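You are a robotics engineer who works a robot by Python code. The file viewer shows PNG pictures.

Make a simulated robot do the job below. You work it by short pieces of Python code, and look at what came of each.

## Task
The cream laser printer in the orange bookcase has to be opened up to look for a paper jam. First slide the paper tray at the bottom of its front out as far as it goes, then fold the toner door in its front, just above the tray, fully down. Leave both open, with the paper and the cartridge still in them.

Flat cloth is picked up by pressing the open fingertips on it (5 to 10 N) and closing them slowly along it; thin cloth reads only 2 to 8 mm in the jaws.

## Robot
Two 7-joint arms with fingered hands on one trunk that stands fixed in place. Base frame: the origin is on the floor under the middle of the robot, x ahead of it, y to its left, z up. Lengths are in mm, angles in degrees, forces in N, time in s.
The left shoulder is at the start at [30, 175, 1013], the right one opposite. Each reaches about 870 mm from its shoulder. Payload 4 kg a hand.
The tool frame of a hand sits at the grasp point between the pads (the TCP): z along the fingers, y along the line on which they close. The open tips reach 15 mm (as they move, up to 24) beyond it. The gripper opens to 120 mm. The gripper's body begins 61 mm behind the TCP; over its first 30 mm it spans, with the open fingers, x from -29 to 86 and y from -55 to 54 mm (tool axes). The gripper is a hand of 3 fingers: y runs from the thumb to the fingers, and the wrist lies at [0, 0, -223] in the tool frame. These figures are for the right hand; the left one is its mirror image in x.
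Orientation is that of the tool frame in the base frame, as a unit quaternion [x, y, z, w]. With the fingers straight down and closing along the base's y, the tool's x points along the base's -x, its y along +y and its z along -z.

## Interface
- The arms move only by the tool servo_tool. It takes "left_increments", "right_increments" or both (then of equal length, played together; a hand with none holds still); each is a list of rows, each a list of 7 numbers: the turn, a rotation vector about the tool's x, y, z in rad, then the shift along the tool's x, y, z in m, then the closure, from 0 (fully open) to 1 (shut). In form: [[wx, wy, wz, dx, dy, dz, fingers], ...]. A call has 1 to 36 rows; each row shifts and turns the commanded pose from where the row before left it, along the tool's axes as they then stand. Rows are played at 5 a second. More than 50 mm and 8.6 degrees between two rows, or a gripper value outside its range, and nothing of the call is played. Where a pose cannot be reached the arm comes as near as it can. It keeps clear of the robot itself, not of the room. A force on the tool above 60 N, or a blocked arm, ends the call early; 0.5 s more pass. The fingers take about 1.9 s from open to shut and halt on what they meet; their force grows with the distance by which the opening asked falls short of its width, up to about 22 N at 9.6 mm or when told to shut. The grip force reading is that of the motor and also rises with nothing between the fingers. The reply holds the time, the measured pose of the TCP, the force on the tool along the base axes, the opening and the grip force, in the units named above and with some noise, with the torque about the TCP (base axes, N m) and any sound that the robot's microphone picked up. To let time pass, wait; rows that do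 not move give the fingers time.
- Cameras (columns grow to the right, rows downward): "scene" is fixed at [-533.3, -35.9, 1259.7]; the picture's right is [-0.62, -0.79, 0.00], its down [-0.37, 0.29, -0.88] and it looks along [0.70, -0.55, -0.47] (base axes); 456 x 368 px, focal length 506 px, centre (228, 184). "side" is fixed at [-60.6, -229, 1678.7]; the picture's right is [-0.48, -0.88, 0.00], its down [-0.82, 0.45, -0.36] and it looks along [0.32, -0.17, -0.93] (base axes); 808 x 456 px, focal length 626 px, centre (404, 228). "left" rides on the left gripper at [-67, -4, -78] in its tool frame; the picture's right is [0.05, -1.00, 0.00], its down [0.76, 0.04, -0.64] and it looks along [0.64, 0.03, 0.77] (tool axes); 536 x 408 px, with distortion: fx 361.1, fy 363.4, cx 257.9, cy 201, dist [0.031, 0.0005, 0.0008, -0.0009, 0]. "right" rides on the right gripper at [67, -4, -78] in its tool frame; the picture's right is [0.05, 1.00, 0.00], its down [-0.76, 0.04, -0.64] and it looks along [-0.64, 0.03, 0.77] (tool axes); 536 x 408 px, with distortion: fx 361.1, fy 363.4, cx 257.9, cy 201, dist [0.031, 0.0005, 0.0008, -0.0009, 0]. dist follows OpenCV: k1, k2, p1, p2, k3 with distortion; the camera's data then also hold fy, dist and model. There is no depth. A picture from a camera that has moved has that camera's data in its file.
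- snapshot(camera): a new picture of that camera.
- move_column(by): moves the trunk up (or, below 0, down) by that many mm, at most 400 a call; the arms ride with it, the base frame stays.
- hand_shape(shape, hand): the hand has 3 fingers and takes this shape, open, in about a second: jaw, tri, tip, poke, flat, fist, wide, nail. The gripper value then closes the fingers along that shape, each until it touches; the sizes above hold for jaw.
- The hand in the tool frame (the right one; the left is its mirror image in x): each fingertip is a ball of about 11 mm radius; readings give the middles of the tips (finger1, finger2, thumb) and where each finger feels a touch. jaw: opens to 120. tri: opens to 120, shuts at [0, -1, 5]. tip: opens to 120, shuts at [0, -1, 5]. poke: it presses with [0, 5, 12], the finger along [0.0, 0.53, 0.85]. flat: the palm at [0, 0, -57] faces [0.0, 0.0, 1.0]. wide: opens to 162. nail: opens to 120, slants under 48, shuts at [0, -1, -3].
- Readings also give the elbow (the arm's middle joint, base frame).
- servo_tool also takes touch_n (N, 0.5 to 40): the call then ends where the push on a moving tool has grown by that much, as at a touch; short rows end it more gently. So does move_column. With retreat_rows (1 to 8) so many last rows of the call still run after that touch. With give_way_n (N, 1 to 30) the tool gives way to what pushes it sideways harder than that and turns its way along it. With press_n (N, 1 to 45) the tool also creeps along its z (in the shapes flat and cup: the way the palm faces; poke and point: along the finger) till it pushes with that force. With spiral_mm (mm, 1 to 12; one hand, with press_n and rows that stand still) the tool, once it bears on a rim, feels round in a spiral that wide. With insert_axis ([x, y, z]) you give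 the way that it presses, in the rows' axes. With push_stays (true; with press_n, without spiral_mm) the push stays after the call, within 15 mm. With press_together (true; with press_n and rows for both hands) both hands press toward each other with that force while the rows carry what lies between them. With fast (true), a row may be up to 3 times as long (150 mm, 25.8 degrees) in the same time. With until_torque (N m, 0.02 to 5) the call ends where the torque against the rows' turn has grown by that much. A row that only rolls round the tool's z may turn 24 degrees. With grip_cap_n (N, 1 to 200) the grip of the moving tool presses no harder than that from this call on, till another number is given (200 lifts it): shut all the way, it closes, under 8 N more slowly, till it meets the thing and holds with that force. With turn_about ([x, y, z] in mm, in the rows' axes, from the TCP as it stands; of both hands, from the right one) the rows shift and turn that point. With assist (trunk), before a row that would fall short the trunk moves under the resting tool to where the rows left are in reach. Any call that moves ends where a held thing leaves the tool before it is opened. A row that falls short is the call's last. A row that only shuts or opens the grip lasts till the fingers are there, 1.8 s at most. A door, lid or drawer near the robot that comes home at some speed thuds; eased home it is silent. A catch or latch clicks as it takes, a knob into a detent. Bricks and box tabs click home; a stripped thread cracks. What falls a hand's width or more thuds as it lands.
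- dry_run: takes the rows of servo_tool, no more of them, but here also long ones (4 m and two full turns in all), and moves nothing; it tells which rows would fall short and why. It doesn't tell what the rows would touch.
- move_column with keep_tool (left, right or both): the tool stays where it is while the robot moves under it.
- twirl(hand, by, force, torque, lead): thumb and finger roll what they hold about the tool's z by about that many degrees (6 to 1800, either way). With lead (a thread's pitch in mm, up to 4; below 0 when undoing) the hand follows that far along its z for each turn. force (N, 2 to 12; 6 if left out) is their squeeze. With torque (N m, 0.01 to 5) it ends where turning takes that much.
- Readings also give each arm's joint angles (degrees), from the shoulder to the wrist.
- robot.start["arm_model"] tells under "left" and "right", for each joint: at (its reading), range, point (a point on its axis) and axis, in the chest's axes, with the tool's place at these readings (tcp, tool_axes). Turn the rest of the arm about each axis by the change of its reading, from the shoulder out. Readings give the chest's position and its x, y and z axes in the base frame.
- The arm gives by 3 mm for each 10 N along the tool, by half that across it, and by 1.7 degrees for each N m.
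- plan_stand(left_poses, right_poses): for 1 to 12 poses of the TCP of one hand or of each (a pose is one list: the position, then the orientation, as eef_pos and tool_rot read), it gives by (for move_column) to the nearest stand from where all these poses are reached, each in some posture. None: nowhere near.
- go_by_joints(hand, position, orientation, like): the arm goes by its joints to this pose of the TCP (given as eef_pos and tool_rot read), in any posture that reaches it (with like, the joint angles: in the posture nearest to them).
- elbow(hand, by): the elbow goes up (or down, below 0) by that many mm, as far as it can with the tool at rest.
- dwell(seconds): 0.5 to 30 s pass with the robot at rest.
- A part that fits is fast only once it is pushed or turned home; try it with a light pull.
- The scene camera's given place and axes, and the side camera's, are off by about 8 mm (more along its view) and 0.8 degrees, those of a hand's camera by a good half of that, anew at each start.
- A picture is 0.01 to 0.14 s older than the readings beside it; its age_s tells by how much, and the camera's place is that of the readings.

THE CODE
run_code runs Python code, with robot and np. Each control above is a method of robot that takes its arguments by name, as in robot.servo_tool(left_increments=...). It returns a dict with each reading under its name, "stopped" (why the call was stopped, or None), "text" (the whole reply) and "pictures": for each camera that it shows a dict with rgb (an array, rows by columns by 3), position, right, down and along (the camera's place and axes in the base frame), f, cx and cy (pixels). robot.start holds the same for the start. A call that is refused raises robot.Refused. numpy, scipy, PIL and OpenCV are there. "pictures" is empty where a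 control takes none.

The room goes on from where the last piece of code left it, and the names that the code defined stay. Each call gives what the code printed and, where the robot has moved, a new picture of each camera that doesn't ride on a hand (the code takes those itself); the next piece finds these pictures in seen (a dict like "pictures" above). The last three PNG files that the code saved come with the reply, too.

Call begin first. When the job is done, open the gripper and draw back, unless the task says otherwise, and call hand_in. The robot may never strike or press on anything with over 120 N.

Request:
begin()

```text
The code runs in /workdir/runs/start0.
time: 0.0
left_eef_pos: [447.2, -12.0, 892.1]
left_tool_rot: [0.0, 1.0, 0.0, 0.001]
left_force: [0.1, 0.0, 0.2]
left_moment: [0.03, 0.03, -0.04]
left_gripper_width: 119.8
left_grasp_force: 0.0
left_shape: jaw
left_fingertips: [[-15.2, 71.5, 5.6], [15.1, 71.1, 4.5], [0.4, -71.7, 2.9]]
left_joint angles: [-36.9, 39.4, -13.7, 99.6, -12.0, 51.2, 123.9]
left_elbow: [227.7, 125.7, 1281.9]
right_eef_pos: [408.6, -437.2, 896.5]
right_tool_rot: [0.0, 1.0, 0.0, -0.001]
right_force: [-0.1, -0.2, 0.4]
right_moment: [-0.01, 0.0, 0.01]
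right_gripper_width: 120.0
right_grasp_force: 0.0
right_shape: jaw
right_fingertips: [[14.8, 70.3, 4.9], [-14.9, 70.4, 5.0], [-0.1, -72.0, 2.8]]
right_joint angles: [18.0, 19.8, -14.0, 98.6, -15.8, 52.7, -112.2]
right_elbow: [166.3, -328.7, 1277.5]
trunk travel left (down, up): [-75.0, 465.0]
chest position: [0.1, -0.2, 1013.5]
chest axes: [[1.0, 0.0002, -0.0004], [-0.0002, 1.0, 0.0], [0.0004, 0.0, 1.0]]
at 0 s; pictures: scene, side
```

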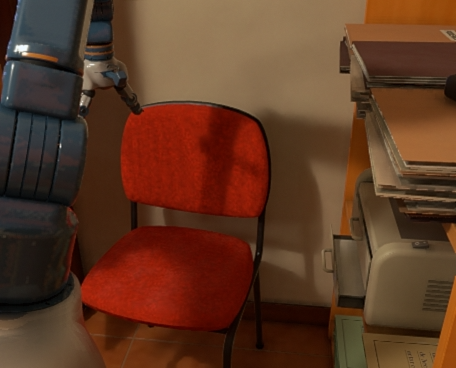

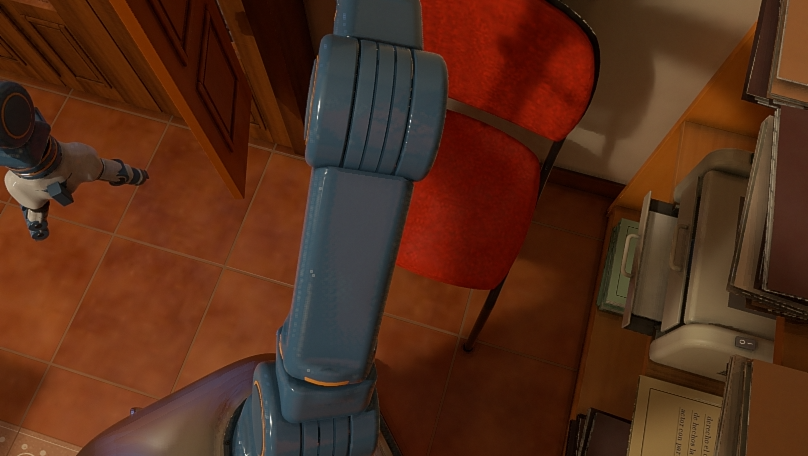

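```python
import numpy as np, cv2
from PIL import Image
st=robot.start
print(st.keys())
for k,v in st.items():
    if k not in('pictures','text'): print(k,v)
for k,p in st['pictures'].items():
    print(k,{a:b for a,b in p.items() if a!='rgb'})
def crop(p,box,s,name,gamma=0.7):
    im=p['rgb'] if isinstance(p,dict) else p
    x0,y0,x1,y1=box
    c=im[y0:y1,x0:x1].astype(float)/255
    c=(np.clip(c,0,1)**gamma*255).astype(np.uint8)
    c=cv2.resize(c,None,fx=s,fy=s,interpolation=cv2.INTER_CUBIC)
    Image.fromarray(c).save(name)
crop(st['pictures']['scene'],(290,140,456,368),5,'a.png')
crop(st['pictures']['side'],(570,110,808,400),4,'b.png')
```

```text
dict_keys(['stopped', 'text', 'time', 'left_eef_pos', 'left_tool_rot', 'left_force', 'left_moment', 'left_gripper_width', 'left_grasp_force', 'left_shape', 'left_fingertips', 'left_joint angles', 'left_elbow', 'right_eef_pos', 'right_tool_rot', 'right_force', 'right_moment', 'right_gripper_width', 'right_grasp_force', 'right_shape', 'right_fingertips', 'right_joint angles', 'right_elbow', 'trunk travel left (down, up)', 'chest position', 'chest axes', 'pictures', 'arm_model'])
stopped None
time 0.0
left_eef_pos [447.2, -12.0, 892.1]
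left_tool_rot [0.0, 1.0, 0.0, 0.001]
left_force [0.1, 0.0, 0.2]
left_moment [0.03, 0.03, -0.04]
left_gripper_width 119.8
left_grasp_force 0.0
left_shape jaw
left_fingertips [[-15.2, 71.5, 5.6], [15.1, 71.1, 4.5], [0.4, -71.7, 2.9]]
left_joint angles [-36.9, 39.4, -13.7, 99.6, -12.0, 51.2, 123.9]
left_elbow [227.7, 125.7, 1281.9]
right_eef_pos [408.6, -437.2, 896.5]
right_tool_rot [0.0, 1.0, 0.0, -0.001]
right_force [-0.1, -0.2, 0.4]
right_moment [-0.01, 0.0, 0.01]
right_gripper_width 120.0
right_grasp_force 0.0
right_shape jaw
right_fingertips [[14.8, 70.3, 4.9], [-14.9, 70.4, 5.0], [-0.1, -72.0, 2.8]]
right_joint angles [18.0, 19.8, -14.0, 98.6, -15.8, 52.7, -112.2]
right_elbow [166.3, -328.7, 1277.5]
trunk travel left (down, up) [-75.0, 465.0]
chest position [0.1, -0.2, 1013.5]
chest axes [[1.0, 0.0002, -0.0004], [-0.0002, 1.0, 0.0], [0.0004, 0.0, 1.0]]
arm_model {'left': {'at': [-36.95, 39.44, -13.74, 99.59, -12.01, 51.25, 123.9], 'range': [[-129.0, 129.0], [-84.0, 118.0], [-147.0, 147.0], [2.0, 147.0], [-164.0, 164.0], [-115.0, 115.0], [-172.0, 172.0]], 'point': [[29.7, 120.2, -150.1], [29.6, 175.0, 0.2], [80.3, 165.7, 85.7], [225.2, 127.4, 267.6], [311.3, 78.5, 233.6], [446.6, -12.3, 102.9], [446.7, -12.3, 32.9]], 'axis': [[-0.0003, 0.3429, 0.9394], [0.6012, 0.7507, -0.2739], [-0.5074, 0.0939, -0.8566], [0.4374, 0.8846, -0.1621], [-0.6477, 0.4349, 0.6257], [0.5576, 0.8301, 0.0002], [-0.0004, 0.0, 1.0]], 'slides': [False, False, False, False, False, False, False], 'tcp': [446.7, -12.3, -119.7], 'tool_axes': [[-1.0, -0.0002, -0.0004], [-0.0002, 1.0, 0.0], [0.0004, 0.0, -1.0]]}, 'right': {'at': [18.01, 19.78, -13.96, 98.63, -15.76, 52.71, -112.21], 'range': [[-129.0, 129.0], [-84.0, 118.0], [-147.0, 147.0], [2.0, 147.0], [-164.0, 164.0], [-115.0, 115.0], [-172.0, 172.0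]], 'point': [[29.7, -120.1, -150.1], [29.6, -175.0, 0.2], [61.7, -217.0, 84.9], [165.2, -328.3, 265.1], [253.4, -374.8, 233.1], [407.3, -437.7, 106.7], [407.3, -437.7, 36.7]], 'axis': [[0.0003, 0.3429, -0.9394], [0.309, 0.8934, 0.3262], [0.3215, -0.4209, 0.8482], [0.5158, 0.829, 0.2159], [0.7369, -0.3008, -0.6055], [0.3778, 0.9259, -0.0003], [0.0003, -0.0005, -1.0]], 'slides': [False, False, False, False, False, False, False], 'tcp': [407.4, -437.8, -115.9], 'tool_axes': [[-1.0, -0.0002, -0.0003], [-0.0002, 1.0, -0.0005], [0.0003, -0.0005, -1.0]]}}
scene {'position': array([-533.3,  -35.9, 1259.7]), 'right': array([-0.6171, -0.7869,  0.    ]), 'down': array([-0.3666,  0.2875, -0.8848]), 'along': array([ 0.6963, -0.546 , -0.4659]), 'f': 505.5, 'cx': 228.0, 'cy': 184.0, 'age_s': 0.034}
right {'position': array([ 341.9, -441.4,  975.8]), 'right': array([-0.0539,  0.9985, -0.0013]), 'down': array([0.7655, 0.0422, 0.6421]), 'along': array([ 0.6411,  0.0337, -0.7666]), 'f': 361.1, 'cx': 257.9, 'cy': 201.0, 'fy': 363.4, 'dist': array([ 0.031 ,  0.0005,  0.0008, -0.0009,  0.    ]), 'model': 'radial', 'age_s': 0.038}
left {'position': array([514.2, -15.7, 971.8]), 'right': array([-0.0525, -0.9987,  0.    ]), 'down': array([-0.7649,  0.0403,  0.6429]), 'along': array([-0.642 ,  0.0338, -0.766 ]), 'f': 361.1, 'cx': 257.9, 'cy': 201.0, 'fy': 363.4, 'dist': array([ 0.031 ,  0.0005,  0.0008, -0.0009,  0.    ]), 'model': 'radial', 'age_s': 0.04}
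side {'position': array([ -60.6, -229. , 1678.7]), 'right': array([-0.4791, -0.8778,  0.    ]), 'down': array([-0.8181,  0.4465, -0.3624]), 'along': array([ 0.3181, -0.1736, -0.932 ]), 'f': 626.4, 'cx': 404.0, 'cy': 228.0, 'age_s': 0.038}
at 0 s; pictures: a.png, b.png
```

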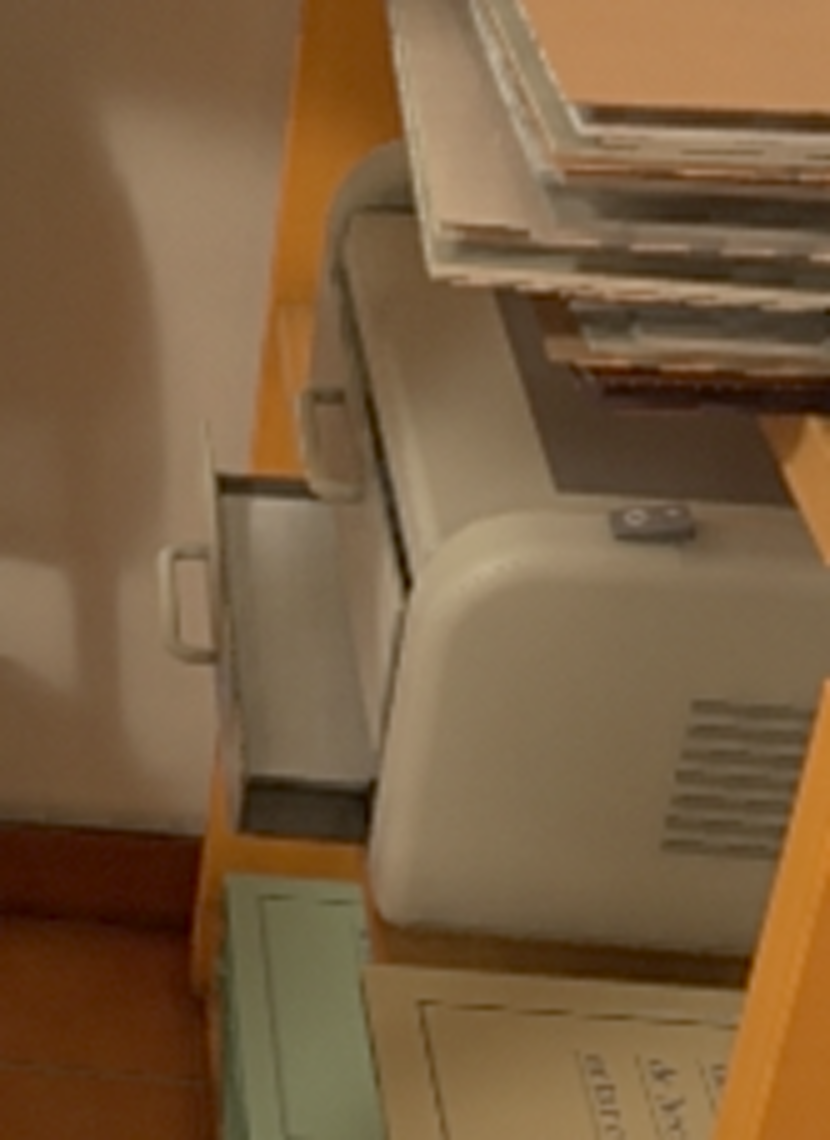

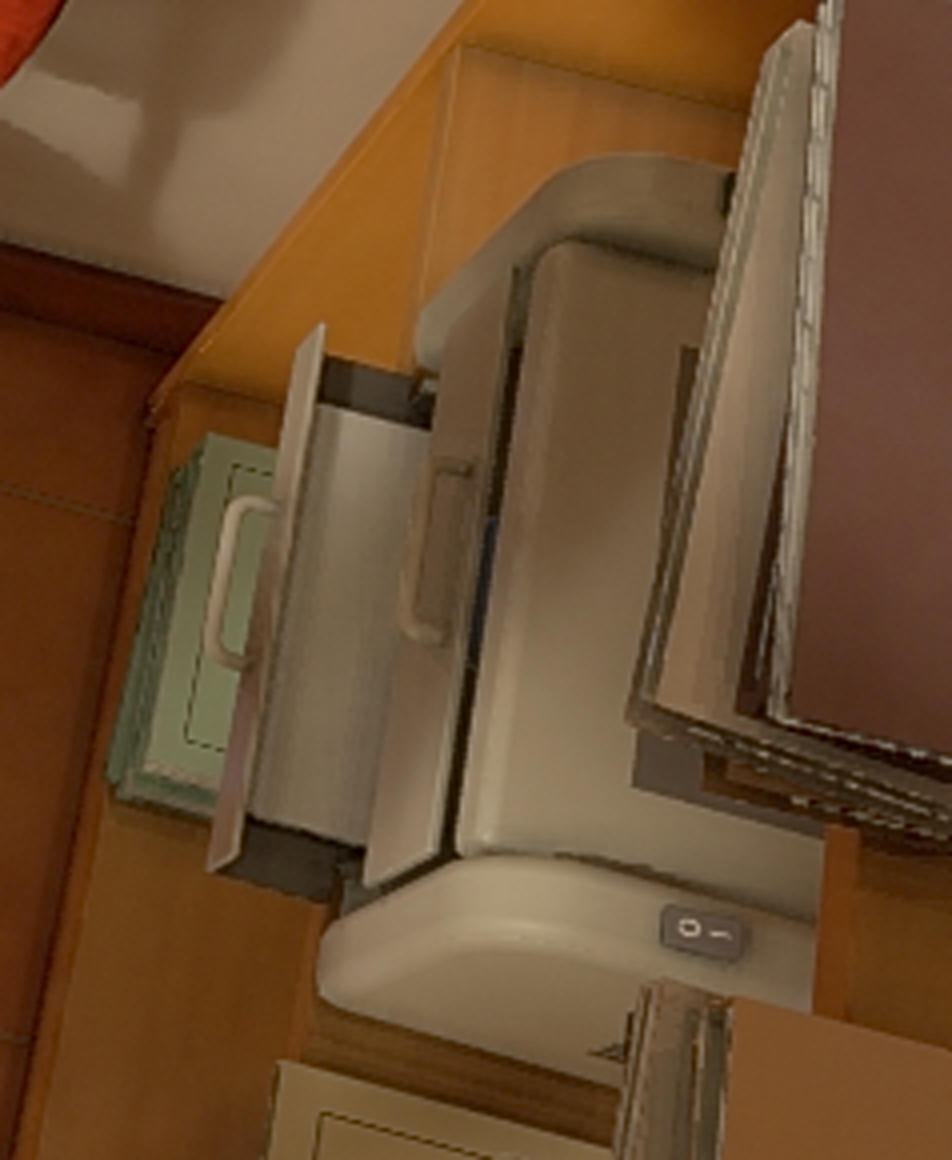

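```python
def ray(p,u,v):
    if 'dist' in p:
        K=np.array([[p['f'],0,p['cx']],[0,p['fy'],p['cy']],[0,0,1]])
        x,y=cv2.undistortPoints(np.array([[[u,v]]],float),K,np.array(p['dist'],float))[0,0]
    else:
        x=(u-p['cx'])/p['f'];y=(v-p['cy'])/p['f']
    d=x*np.array(p['right'])+y*np.array(p['down'])+np.array(p['along'])
    return np.array(p['position'],float),d/np.linalg.norm(d)
def tri(*obs):
    A=np.zeros((3,3));b=np.zeros(3);rs=[]
    for p,u,v in obs:
        o,d=ray(p,u,v);M=np.eye(3)-np.outer(d,d);A+=M;b+=M@o;rs.append((o,M))
    X=np.linalg.solve(A,b)
    return X.round(1),[round(float(np.linalg.norm(M@(X-o))),1) for o,M in rs]
def proj(p,X):
    d=np.array(X,float)-p['position']
    x=d@p['right']/(d@p['along']);y=d@p['down']/(d@p['along'])
    if 'dist' in p:
        k=p['dist'];r2=x*x+y*y;s=1+k[0]*r2+k[1]*r2*r2
        x,y=x*s+2*k[2]*x*y+k[3]*(r2+2*x*x),y*s+k[2]*(r2+2*y*y)+2*k[3]*x*y
    return np.array([x*p['f']+p['cx'],y*p.get('fy',p['f'])+p['cy']])
def onplane(p,u,v,n,c):
    o,d=ray(p,u,v);n=np.array(n,float);t=(c-o@n)/(d@n);return (o+t*d).round(1)
S0=st['pictures']['scene'];D0=st['pictures']['side']
def sc(x,y):return (S0,290+(x+.5)/5-.5,140+(y+.5)/5-.5)
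def sd(x,y):return (D0,570+(x+.5)/4-.5,110+(y+.5)/4-.5)
for n,a,b in [('trayH far',(168,553),(236,503)),('trayH near',(175,652),(211,655)),('doorH far',(308,397),(440,467)),('doorH near',(315,490),(407,628)),
 ('switch',(652,520),(703,930)),('tray front top far',(207,425),(322,325)),('door top near',(405,595),(440,850)),('paper corner',(432,275),(630,715)),('book corner',(365,965),(280,1062)),('green',(228,877),(210,435)),('shelfcorner',(280,303),(460,45))]:
    print(n,tri(sc(*a),sd(*b)))
print('chair foot',onplane(D0,468,349,[0,0,1],0))
print('chair seat',tri((S0,250,255),(D0,540,175)))
crop(st['pictures']['right'],(0,0,536,408),2,'a.png')
crop(st['pictures']['left'],(0,0,536,408),2,'b.png')
crop(D0,(0,0,808,456),2,'c.png')
```

```text
trayH far (array([  97.6, -805.5,  572. ]), [6.0, 6.0])
trayH near (array([  42. , -749.3,  574.8]), [5.7, 5.7])
doorH far (array([  56.7, -844.2,  663.1]), [3.5, 3.5])
doorH near (array([   4.4, -785.2,  665.4]), [3.6, 3.6])
switch (array([-150.2, -769.6,  740. ]), [4.4, 4.4])
tray front top far (array([ 150.8, -890.6,  582.6]), [6.1, 6.1])
door top near (array([ -79.6, -730.5,  683.9]), [5.2, 5.2])
paper corner (array([ -66.1, -748.6,  813.6]), [2.5, 2.5])
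book corner (array([-124.2, -671.7,  564.4]), [6.7, 6.7])
green (array([  201.2, -1022.4,   178.1]), [6.6, 6.6])
shelfcorner (array([  254.6, -1075.5,   541.1]), [5.7, 5.7])
chair foot [ 125.6 -525.6    0. ]
chair seat (array([ 328.1, -784.9,  437.8]), [2.8, 2.8])
at 0 s; pictures: a.png, b.png, c.png
```

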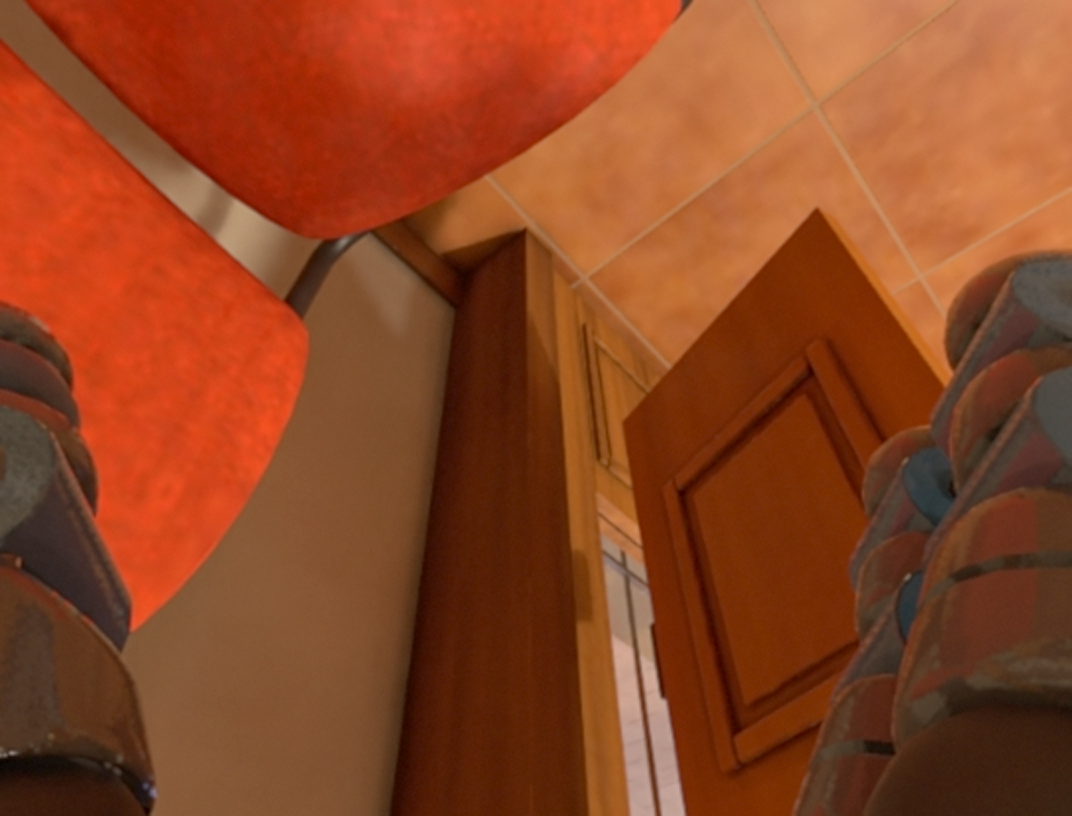

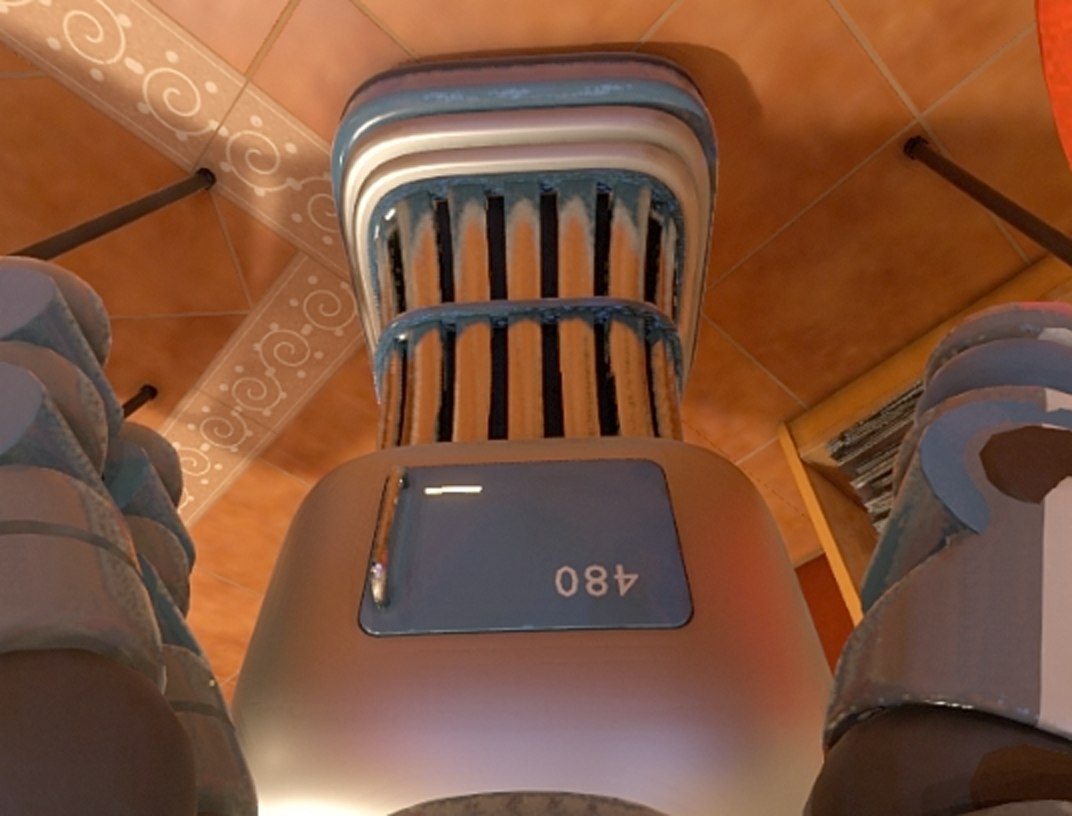

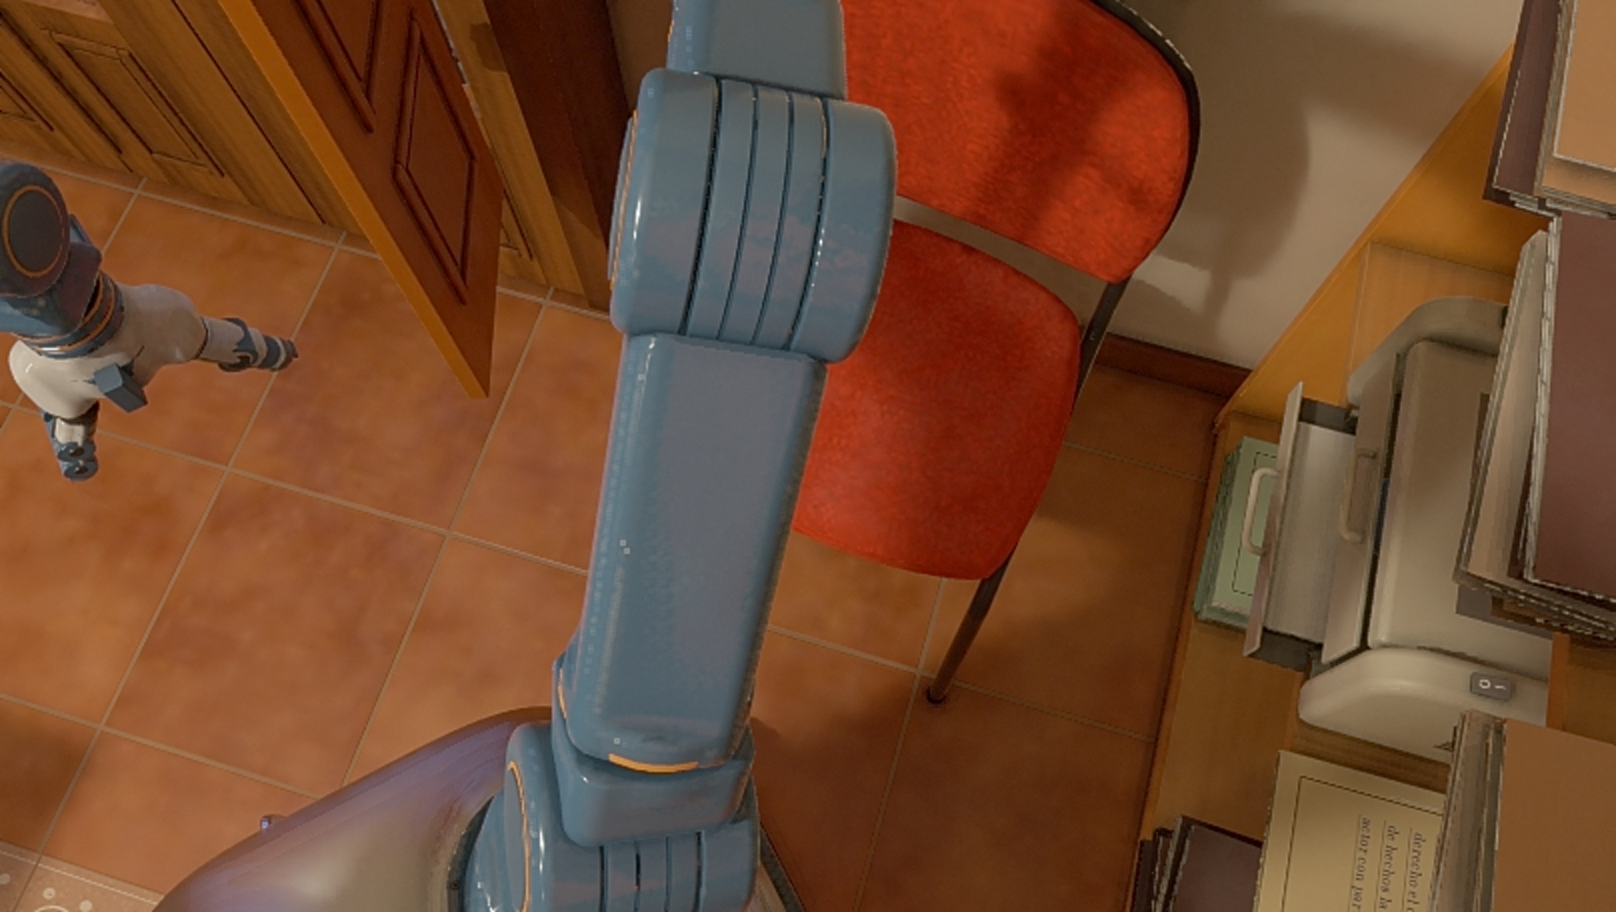

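```python
from scipy.spatial.transform import Rotation as Rot, Slerp
last=dict(st)
def upd(r):
    global last
    last.update({k:v for k,v in r.items() if k!='pictures'});return r
def pose():
    return np.array(last['right_eef_pos'],float),Rot.from_quat(last['right_tool_rot'])
def rows_path(wps,g,step=25,astep=6,start=None):
    p,R=start if start is not None else pose()
    rows=[]
    for (p1,R1) in wps:
        p1=np.array(p1,float)
        n=int(max(1,np.ceil(np.linalg.norm(p1-p)/step),np.ceil(np.degrees((R.inv()*R1).magnitude())/astep)))
        sl=Slerp([0,1],Rot.concatenate([R,R1]));p0=p.copy()
        for i in range(1,n+1):
            pn=p0+(p1-p0)*i/n;Rn=sl(i/n)
            rows.append([*map(float,(R.inv()*Rn).as_rotvec()),*map(float,R.inv().apply(pn-p)/1000),float(g)])
            p,R=pn,Rn
    return rows
def show(r):
    print('stop',r.get('stopped'),'| t',r.get('time'))
    for k in ['right_eef_pos','right_tool_rot','right_force','right_moment','right_gripper_width','right_grasp_force','right_fingertips','right_joint angles','right_elbow','chest position']:
        print('  ',k,r.get(k))
    for l in r['text'].split('\n'):
        if not l.startswith(('left_','right_eef','right_tool','right_force:','right_moment','right_gripper','right_grasp','right_fingertips','right_joint','right_elbow','chest','time','right_shape')): print('  >',l)
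ang=np.radians(43)
N=np.array([np.cos(ang),np.sin(ang),0]);U=np.array([np.sin(ang),-np.cos(ang),0]);Z=np.array([0,0,1.])
def ori(pitch,flip=False,yaw=0):
    a=np.radians(pitch)
    z=-N*np.cos(a)-Z*np.sin(a)
    x=U if flip else -U
    y=np.cross(z,x)
    return Rot.from_rotvec(Z*np.radians(yaw))*Rot.from_matrix(np.c_[x,y,z])
H=np.array([70,-777,573.])
for pit in (0,15,30):
  for flip in (False,True):
    wp=[(H+N*160+Z*100,ori(pit,flip)),(H,ori(pit,flip)),(H+N*150,ori(pit,flip))]
    r=robot.dry_run(right_increments=rows_path(wp,0.5,step=45,astep=12))
    print(pit,flip,r['text'])
    print(robot.plan_stand(right_poses=[[*map(float,p),*map(float,R.as_quat())] for p,R in wp])['text'])
```

```text
0 False right hand would fall short: row 14, 15 (row 14: the arm is stretched; short by 32.0 mm and 0.0 degrees; another posture of the arm reaches the last pose; with assist the robot looks for a place from which the rows are in reach)
right fingertips at the last pose, as now bent (base frame): [[166.0, -668.0, 503.0], [186.0, -690.0, 503.0], [177.0, -678.0, 645.0]]
by: None
0 True right hand would fall short: row 9, 10, 11, 12, 13, 14, 15, 16, 17, 18, 19, 20, 21, 22 (row 9: joint 6, 7 at its end (1 is at the shoulder); short by 19.0 mm and 8.0 degrees; another posture of the arm reaches the last pose; with assist the robot looks for a place from which the rows are in reach)
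right fingertips at the last pose, as now bent (base frame): [[186.0, -690.0, 643.0], [166.0, -668.0, 643.0], [177.0, -678.0, 501.0]]
by: None
15 False every row is in reach
right fingertips at the last pose, as now bent (base frame): [[179.0, -656.0, 505.0], [199.0, -678.0, 505.0], [163.0, -690.0, 642.0]]
by: None
15 True right hand would fall short: row 8, 9, 10, 11, 12, 13, 14, 15, 16, 17, 18, 19, 20, 21 (row 8: joint 7 at its end (1 is at the shoulder); short by 6.0 mm and 2.0 degrees; another posture of the arm reaches the last pose; with assist the robot looks for a place from which the rows are in reach)
right fingertips at the last pose, as now bent (base frame): [[173.0, -702.0, 639.0], [153.0, -680.0, 639.0], [191.0, -665.0, 503.0]]
by: None
30 False every row is in reach
right fingertips at the last pose, as now bent (base frame): [[192.0, -644.0, 510.0], [212.0, -666.0, 510.0], [151.0, -702.0, 634.0]]
by: 0.0
30 True right hand would fall short: row 8, 9, 10, 11, 12, 13, 14, 15, 16, 17, 18, 19, 20, 21 (row 8: joint 7 at its end (1 is at the shoulder); short by 8.0 mm and 3.0 degrees; another posture of the arm reaches the last pose; with assist the robot looks for a place from which the rows are in reach)
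right fingertips at the last pose, as now bent (base frame): [[161.0, -713.0, 632.0], [140.0, -691.0, 631.0], [204.0, -653.0, 510.0]]
by: 0.0
at 0 s; pictures: scene, side
```

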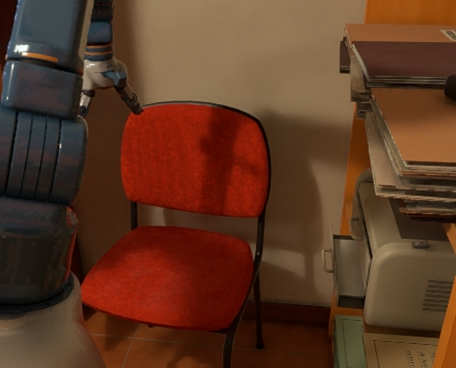

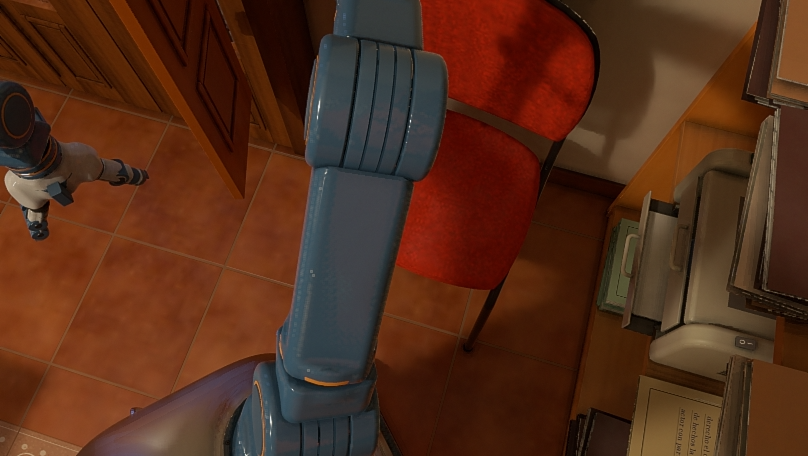

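```python
def go(wps,g,step=25,astep=6,**kw):
    rows=rows_path(wps,g,step,astep)
    r=None
    for i in range(0,len(rows),36):
        r=upd(robot.servo_tool(right_increments=rows[i:i+36],**kw))
        if r['stopped']: break
    return r
def snap(name=None,cam='right',s=2):
    r=robot.snapshot(camera=cam);p=r['pictures'][cam]
    if name: crop(p,(0,0,p['rgb'].shape[1],p['rgb'].shape[0]),s,name)
    return p
r=upd(robot.move_column(by=-50));show(r)
r=go([(H+N*170-U*50+Z*130,ori(25))],0.0);show(r)
print('target',H+N*170-U*50+Z*130,ori(25).as_quat())
P1=snap('a.png')
```

```text
stop None | t 1.2
   right_eef_pos [408.2, -438.0, 847.3]
   right_tool_rot [0.0, 1.0, 0.0, -0.001]
   right_force [0.8, 0.3, 0.2]
   right_moment [-0.01, -0.05, 0.02]
   right_gripper_width 120.0
   right_grasp_force 0.1
   right_fingertips [[14.8, 70.3, 4.9], [-14.9, 70.4, 5.0], [-0.1, -72.0, 2.8]]
   right_joint angles [18.2, 19.8, -13.6, 98.5, -15.9, 52.9, -112.1]
   right_elbow [164.1, -330.8, 1227.6]
   chest position [0.5, -1.5, 963.5]
  > trunk travel left (down, up): [-25.0, 515.0]
stop None | t 4.5
   right_eef_pos [159.5, -623.9, 702.7]
   right_tool_rot [0.336, 0.774, -0.493, -0.214]
   right_force [-1.2, -0.7, 1.2]
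   right_moment [-0.03, 0.0, 0.02]
   right_gripper_width 120.0
   right_grasp_force 0.1
   right_fingertips [[14.8, 70.3, 4.9], [-14.9, 70.4, 5.0], [-0.1, -72.0, 2.8]]
   right_joint angles [13.9, 62.7, -53.0, 104.5, -60.0, 40.2, -24.6]
   right_elbow [317.6, -318.9, 1054.2]
   chest position [0.6, -1.3, 963.1]
  > right joints allow a turn about the tool's z of: [290.0, -150.0]
  > trunk travel left (down, up): [-25.0, 515.0]
target [ 160.23021127 -624.49259371  703.        ] [ 0.33630155  0.77344062 -0.49273602 -0.21424772]
at 4 s; pictures: scene, side, a.png
```

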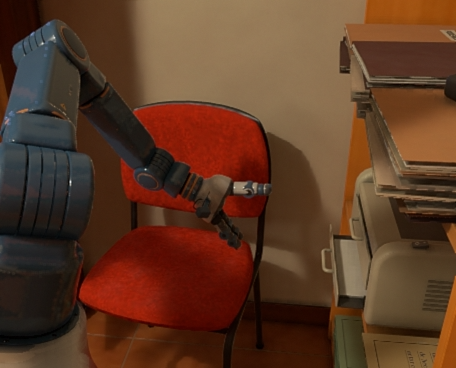

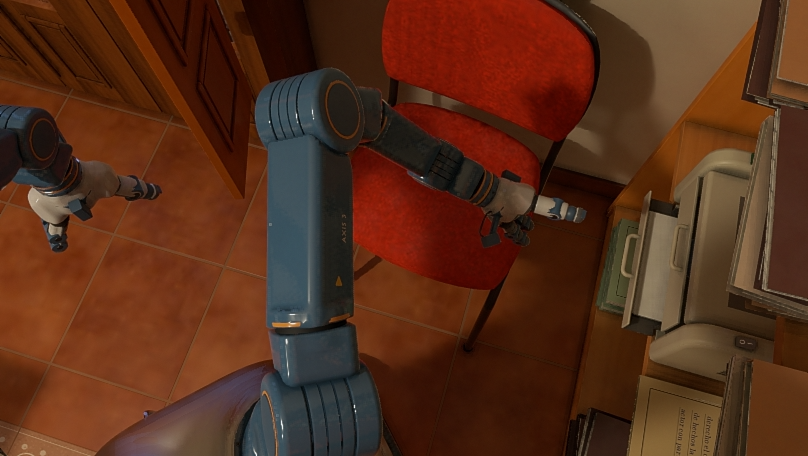

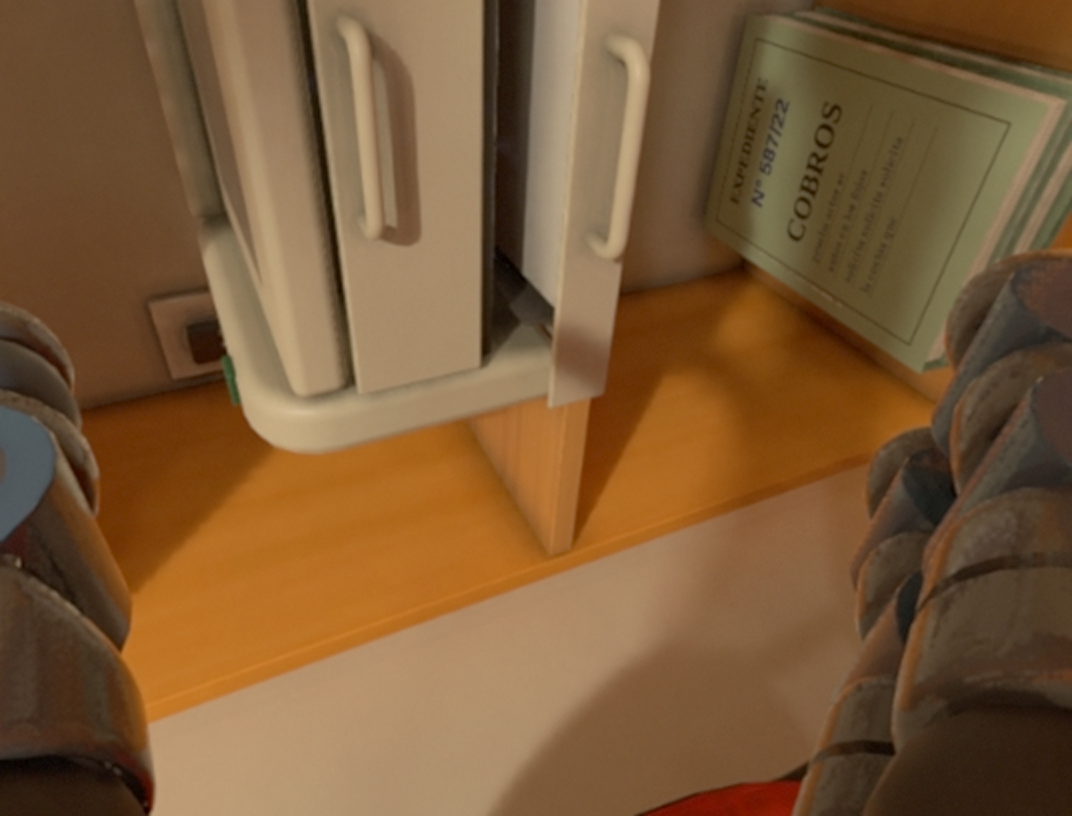

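```python
r=go([(H+N*130+U*10+Z*40,ori(12,yaw=-22))],0.0);show(r)
P2=snap('a.png')
r=go([(H+N*90+U*10+Z*170,ori(45,yaw=-22))],0.0);show(r)
P3=snap('b.png')
```

```text
stop None | t 6.0
   right_eef_pos [172.6, -695.7, 612.1]
   right_tool_rot [0.442, 0.641, -0.517, -0.356]
   right_force [0.1, 0.9, -0.7]
   right_moment [0.02, -0.02, 0.01]
   right_gripper_width 120.0
   right_grasp_force 0.0
   right_fingertips [[14.8, 70.3, 4.9], [-14.9, 70.4, 5.0], [-0.1, -72.0, 2.8]]
   right_joint angles [47.5, 92.3, -42.3, 27.3, -39.4, 87.8, -49.1]
   right_elbow [237.3, -406.6, 840.4]
   chest position [0.5, -1.3, 963.1]
  > right joints allow a turn about the tool's z of: [230.0, -120.0]
  > trunk travel left (down, up): [-25.0, 515.0]
stop None | t 7.7
   right_eef_pos [143.3, -723.9, 743.5]
   right_tool_rot [0.522, 0.763, -0.315, -0.215]
   right_force [0.1, 0.6, 0.0]
   right_moment [-0.02, -0.01, 0.03]
   right_gripper_width 120.0
   right_grasp_force 0.1
   right_fingertips [[14.8, 70.3, 4.9], [-14.9, 70.4, 5.0], [-0.1, -72.0, 2.8]]
   right_joint angles [42.5, 48.3, -34.5, 72.6, -34.6, 57.3, -60.4]
   right_elbow [214.0, -428.1, 1081.6]
   chest position [0.6, -1.5, 963.1]
  > right joints allow a turn about the tool's z of: [280.0, -120.0]
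  > trunk travel left (down, up): [-25.0, 515.0]
at 8 s; pictures: scene, side, a.png, b.png
```

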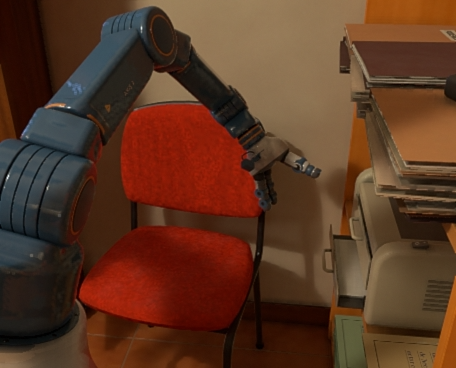

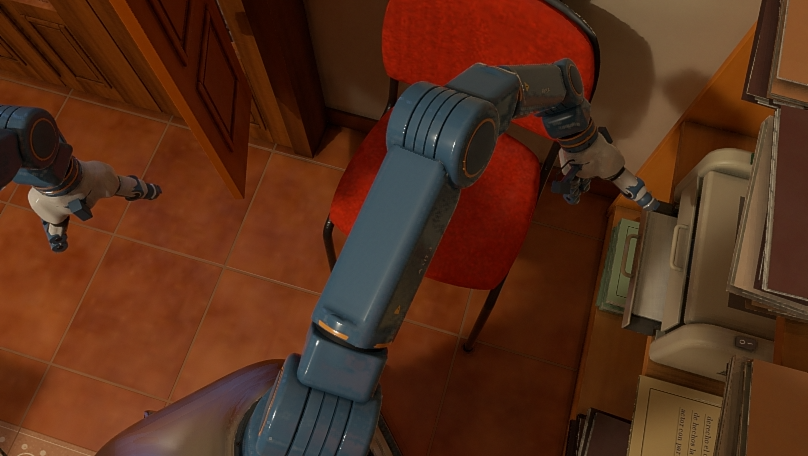

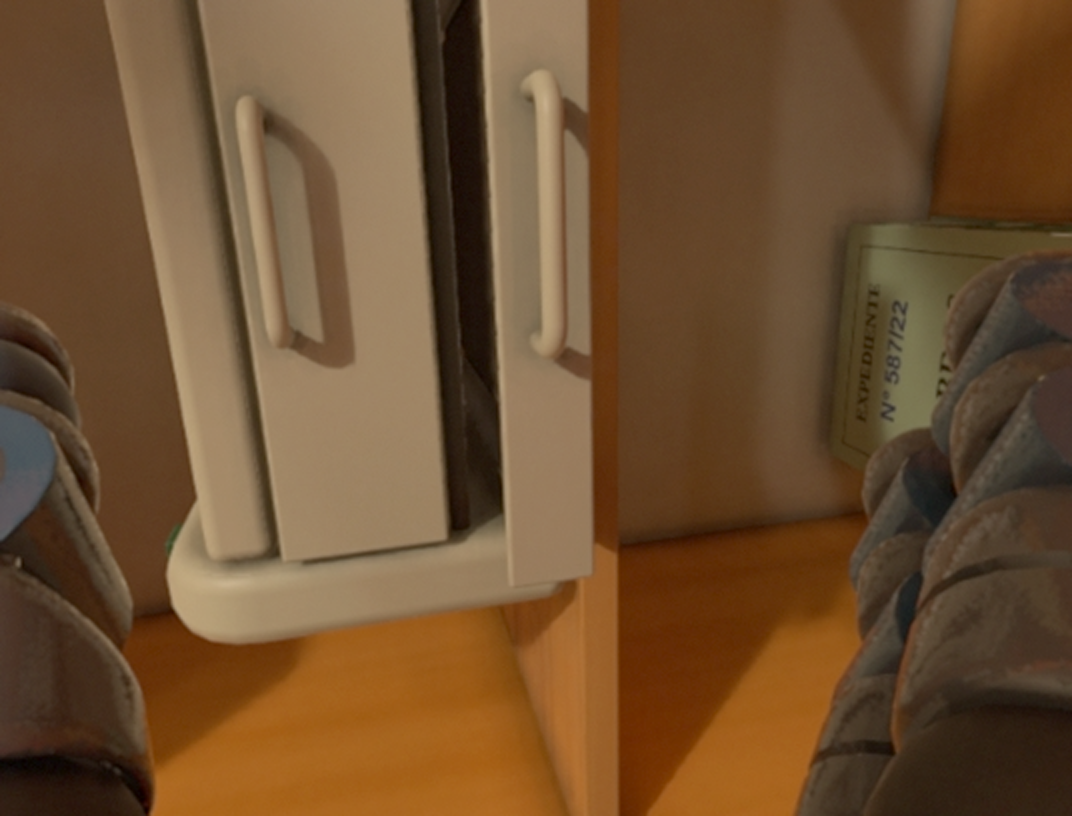

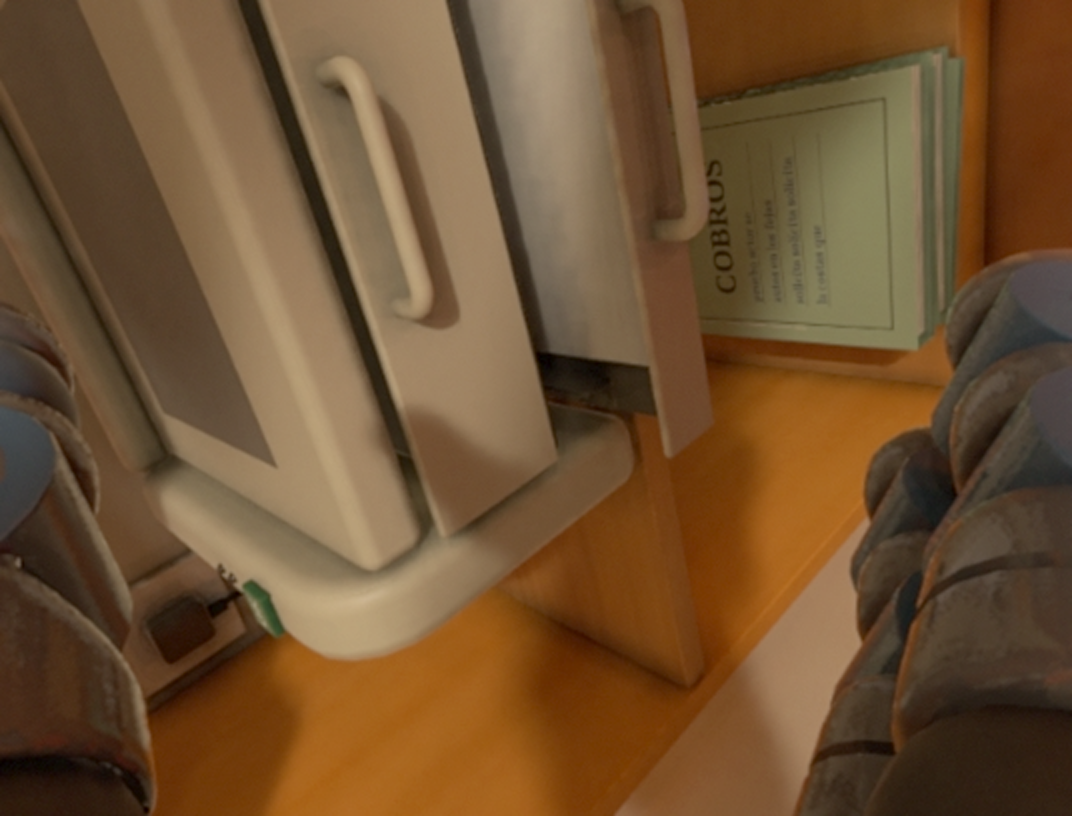

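```python
def h(P,x,y,s=2):return (P,(x+.5)/s-.5,(y+.5)/s-.5)
def nuz(X):
    X=np.array(X);return np.array([X@N,X@U,X[2]]).round(1)
pts={
'tray top far':[h(P1,550,406),h(P2,511,585),h(P3,668,457)],
'tray bot far':[h(P1,603,395),h(P2,592,575),h(P3,712,424)],
'door top far':[h(P1,359,392),h(P2,284,561),h(P3,444,536)],
'door bot far':[h(P1,480,368),h(P2,447,539),h(P3,556,459)],
'trayH far foot':[h(P1,594,240),h(P2,536,342),h(P3,657,230)],
'trayH near foot':[h(P1,611,43),h(P2,528,88),h(P3,622,3)],
'trayH far corner':[h(P1,614,250),h(P2,553,345),h(P3,692,226)],
'trayH near corner':[h(P1,636,55),h(P2,545,82),h(P3,668,3)],
'doorH far foot':[h(P1,366,224),h(P2,287,336),h(P3,398,308)],
'doorH near foot':[h(P1,345,25),h(P2,256,118),h(P3,326,73)],
'doorH far corner':[h(P1,375,230),h(P2,280,336),h(P3,422,304)],
'doorH near corner':[h(P1,358,36),h(P2,248,108),h(P3,350,70)],
'shelf corner':[h(P1,553,555),h(P3,690,687)],
}
W={}
for k,o in pts.items():
    X,e=tri(*o);W[k]=X;print(k,X,e,nuz(X))
# direction of edges
def edge_dir(views):
    ns=[]
    for P,a,b in views:
        n=np.cross(ray(*h(P,*a))[1],ray(*h(P,*b))[1]);n/=np.linalg.norm(n)
        d=np.cross(n,Z);d/=np.linalg.norm(d);d*=np.sign(d@U)
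        print('  edge angle -> N angle',np.degrees(np.arctan2(d[1],d[0]))+90,'cond',abs(n[2]))
edge_dir([(P3,(668,457),(592,0)),(P3,(444,536),(259,0)),(P3,(556,459),(447,0)),(P1,(550,406),(583,0)),(P1,(480,368),(485,0))])
for a,b in [((322,325),(222,868)),((515,268),(440,850))]:
    A=onplane(*sd(*a),[0,0,1],600);B=onplane(*sd(*b),[0,0,1],600);d=A-B;print(np.degrees(np.arctan2(d[1],d[0]))+90)
```

```text
tray top far [ 149.  -882.1  585.6] [1.9, 1.8, 0.4] [-492.6  746.7  585.6]
tray bot far [ 150.2 -880.9  553.5] [1.4, 1.6, 0.6] [-490.9  746.7  553.5]
door top far [ 114.  -919.1  674.6] [1.8, 2.3, 0.4] [-543.5  749.9  674.6]
door bot far [ 114.9 -920.1  604.6] [1.5, 1.5, 1.0] [-543.5  751.3  604.6]
trayH far foot [  84.4 -811.7  573.2] [2.0, 2.1, 0.7] [-491.9  651.2  573.2]
trayH near foot [  27.2 -755.3  573.7] [1.4, 0.9, 1.0] [-495.2  570.9  573.7]
trayH far corner [  93.8 -800.9  571. ] [1.9, 1.7, 0.3] [-477.6  649.7  571. ]
trayH near corner [  40.6 -744.6  572.5] [2.7, 1.1, 3.6] [-478.1  572.3  572.5]
doorH far foot [  46.2 -852.1  662.1] [0.9, 1.3, 0.9] [-547.3  654.7  662.1]
doorH near foot [ -11.1 -794.2  662.5] [1.3, 2.6, 1.3] [-549.8  573.3  662.5]
doorH far corner [  55.8 -837.9  662.5] [1.6, 1.6, 0.1] [-530.6  650.9  662.5]
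doorH near corner [ 6.000e-01 -7.828e+02  6.627e+02] [1.5, 1.2, 0.4] [-533.4  572.9  662.7]
shelf corner [  255.6 -1078.1   531.7] [0.8, 0.8] [-548.3  962.8  531.7]
  edge angle -> N angle 44.37672311163368 cond 0.6460126469305847
  edge angle -> N angle 46.194756834555214 cond 0.8835489612441653
  edge angle -> N angle 44.341020687606076 cond 0.7659149194380542
  edge angle -> N angle 45.67355369436018 cond 0.8641336997615934
  edge angle -> N angle 44.66605508640727 cond 0.9173215468465986
44.15024200492584
45.37357259727351
at 8 s; pictures: none, as the robot has not moved
```

```python
ang=np.radians(45)
N=np.array([np.cos(ang),np.sin(ang),0]);U=np.array([np.sin(ang),-np.cos(ang),0])
for k,X in W.items(): print(k,nuz(X))
def line_nz(obs):
    A=[];b=[]
    for P,u,v in obs:
        o,d=ray(P,u,v);m=np.cross(d,U);m/=np.linalg.norm(m)
        A.append([m@N,m[2]]);b.append(m@o)
    A=np.array(A);b=np.array(b);x=np.linalg.lstsq(A,b,rcond=None)[0];return x.round(1),(A@x-b).round(1)
print('tray bar',line_nz([h(P1,629,155),h(P2,552,215),h(P3,684,115)]))
print('door bar',line_nz([h(P1,368,135),h(P2,263,220),h(P3,389,185)]))
def Wp(n,u,z):return N*n+U*u+Z*z
r=go([(Wp(-420,584,590),ori(20))],0.0);
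for g in (0.5,0.7,0.8,0.9,0.75):
    r=upd(robot.servo_tool(right_increments=[[0,0,0,0,0,0,g]]*2));print(g,r['right_gripper_width'],r['right_fingertips'])
show(r);print(nuz(r['right_eef_pos']))
P4=snap('a.png')
```

```text
tray top far [-518.4  729.1  585.6]
tray bot far [-516.7  729.1  553.5]
door top far [-569.3  730.5  674.6]
door bot far [-569.4  731.9  604.6]
trayH far foot [-514.3  633.6  573.2]
trayH near foot [-514.8  553.3  573.7]
trayH far corner [-500.   632.6  571. ]
trayH near corner [-497.8  555.2  572.5]
doorH far foot [-569.9  635.2  662.1]
doorH near foot [-569.4  553.7  662.5]
doorH far corner [-553.   631.9  662.5]
doorH near corner [-553.1  553.9  662.7]
shelf corner [-581.6  943.1  531.7]
tray bar (array([-495.8,  572.3]), array([ 0.7, -0.4, -0.4]))
door bar (array([-549.5,  663. ]), array([ 1. , -0.5, -0.6]))
0.5 59.2 [[15.0, 39.8, 5.0], [-14.5, 40.1, 6.3], [0.1, -41.2, 3.8]]
0.7 35.5 [[15.6, 27.9, 3.7], [-14.8, 27.6, 4.5], [0.3, -29.0, 3.4]]
0.8 23.5 [[14.8, 21.6, 5.3], [-15.0, 22.3, 5.1], [0.6, -22.8, 2.8]]
0.9 12.8 [[15.3, 15.7, 4.2], [-14.8, 14.7, 3.9], [0.2, -14.7, 2.5]]
0.75 28.0 [[15.4, 25.1, 5.2], [-14.5, 24.9, 5.1], [0.4, -26.6, 4.1]]
stop None | t 17.0
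   right_eef_pos [115.2, -709.7, 590.3]
   right_tool_rot [0.314, 0.756, -0.531, -0.22]
   right_force [0.9, 0.0, 0.2]
   right_moment [0.02, 0.0, -0.03]
   right_gripper_width 28.0
   right_grasp_force 0.1
   right_fingertips [[15.4, 25.1, 5.2], [-14.5, 24.9, 5.1], [0.4, -26.6, 4.1]]
   right_joint angles [32.4, 83.7, -54.0, 79.0, -57.5, 37.8, -24.2]
   right_elbow [296.5, -373.2, 907.2]
   chest position [0.5, -1.5, 963.1]
  > right_mean force: [0.11, -0.09, -0.02]
  > right joints allow a turn about the tool's z of: [260.0, -150.0]
  > trunk travel left (down, up): [-25.0, 515.0]
[-420.4  583.3  590.3]
at 17 s; pictures: scene, side, a.png
```

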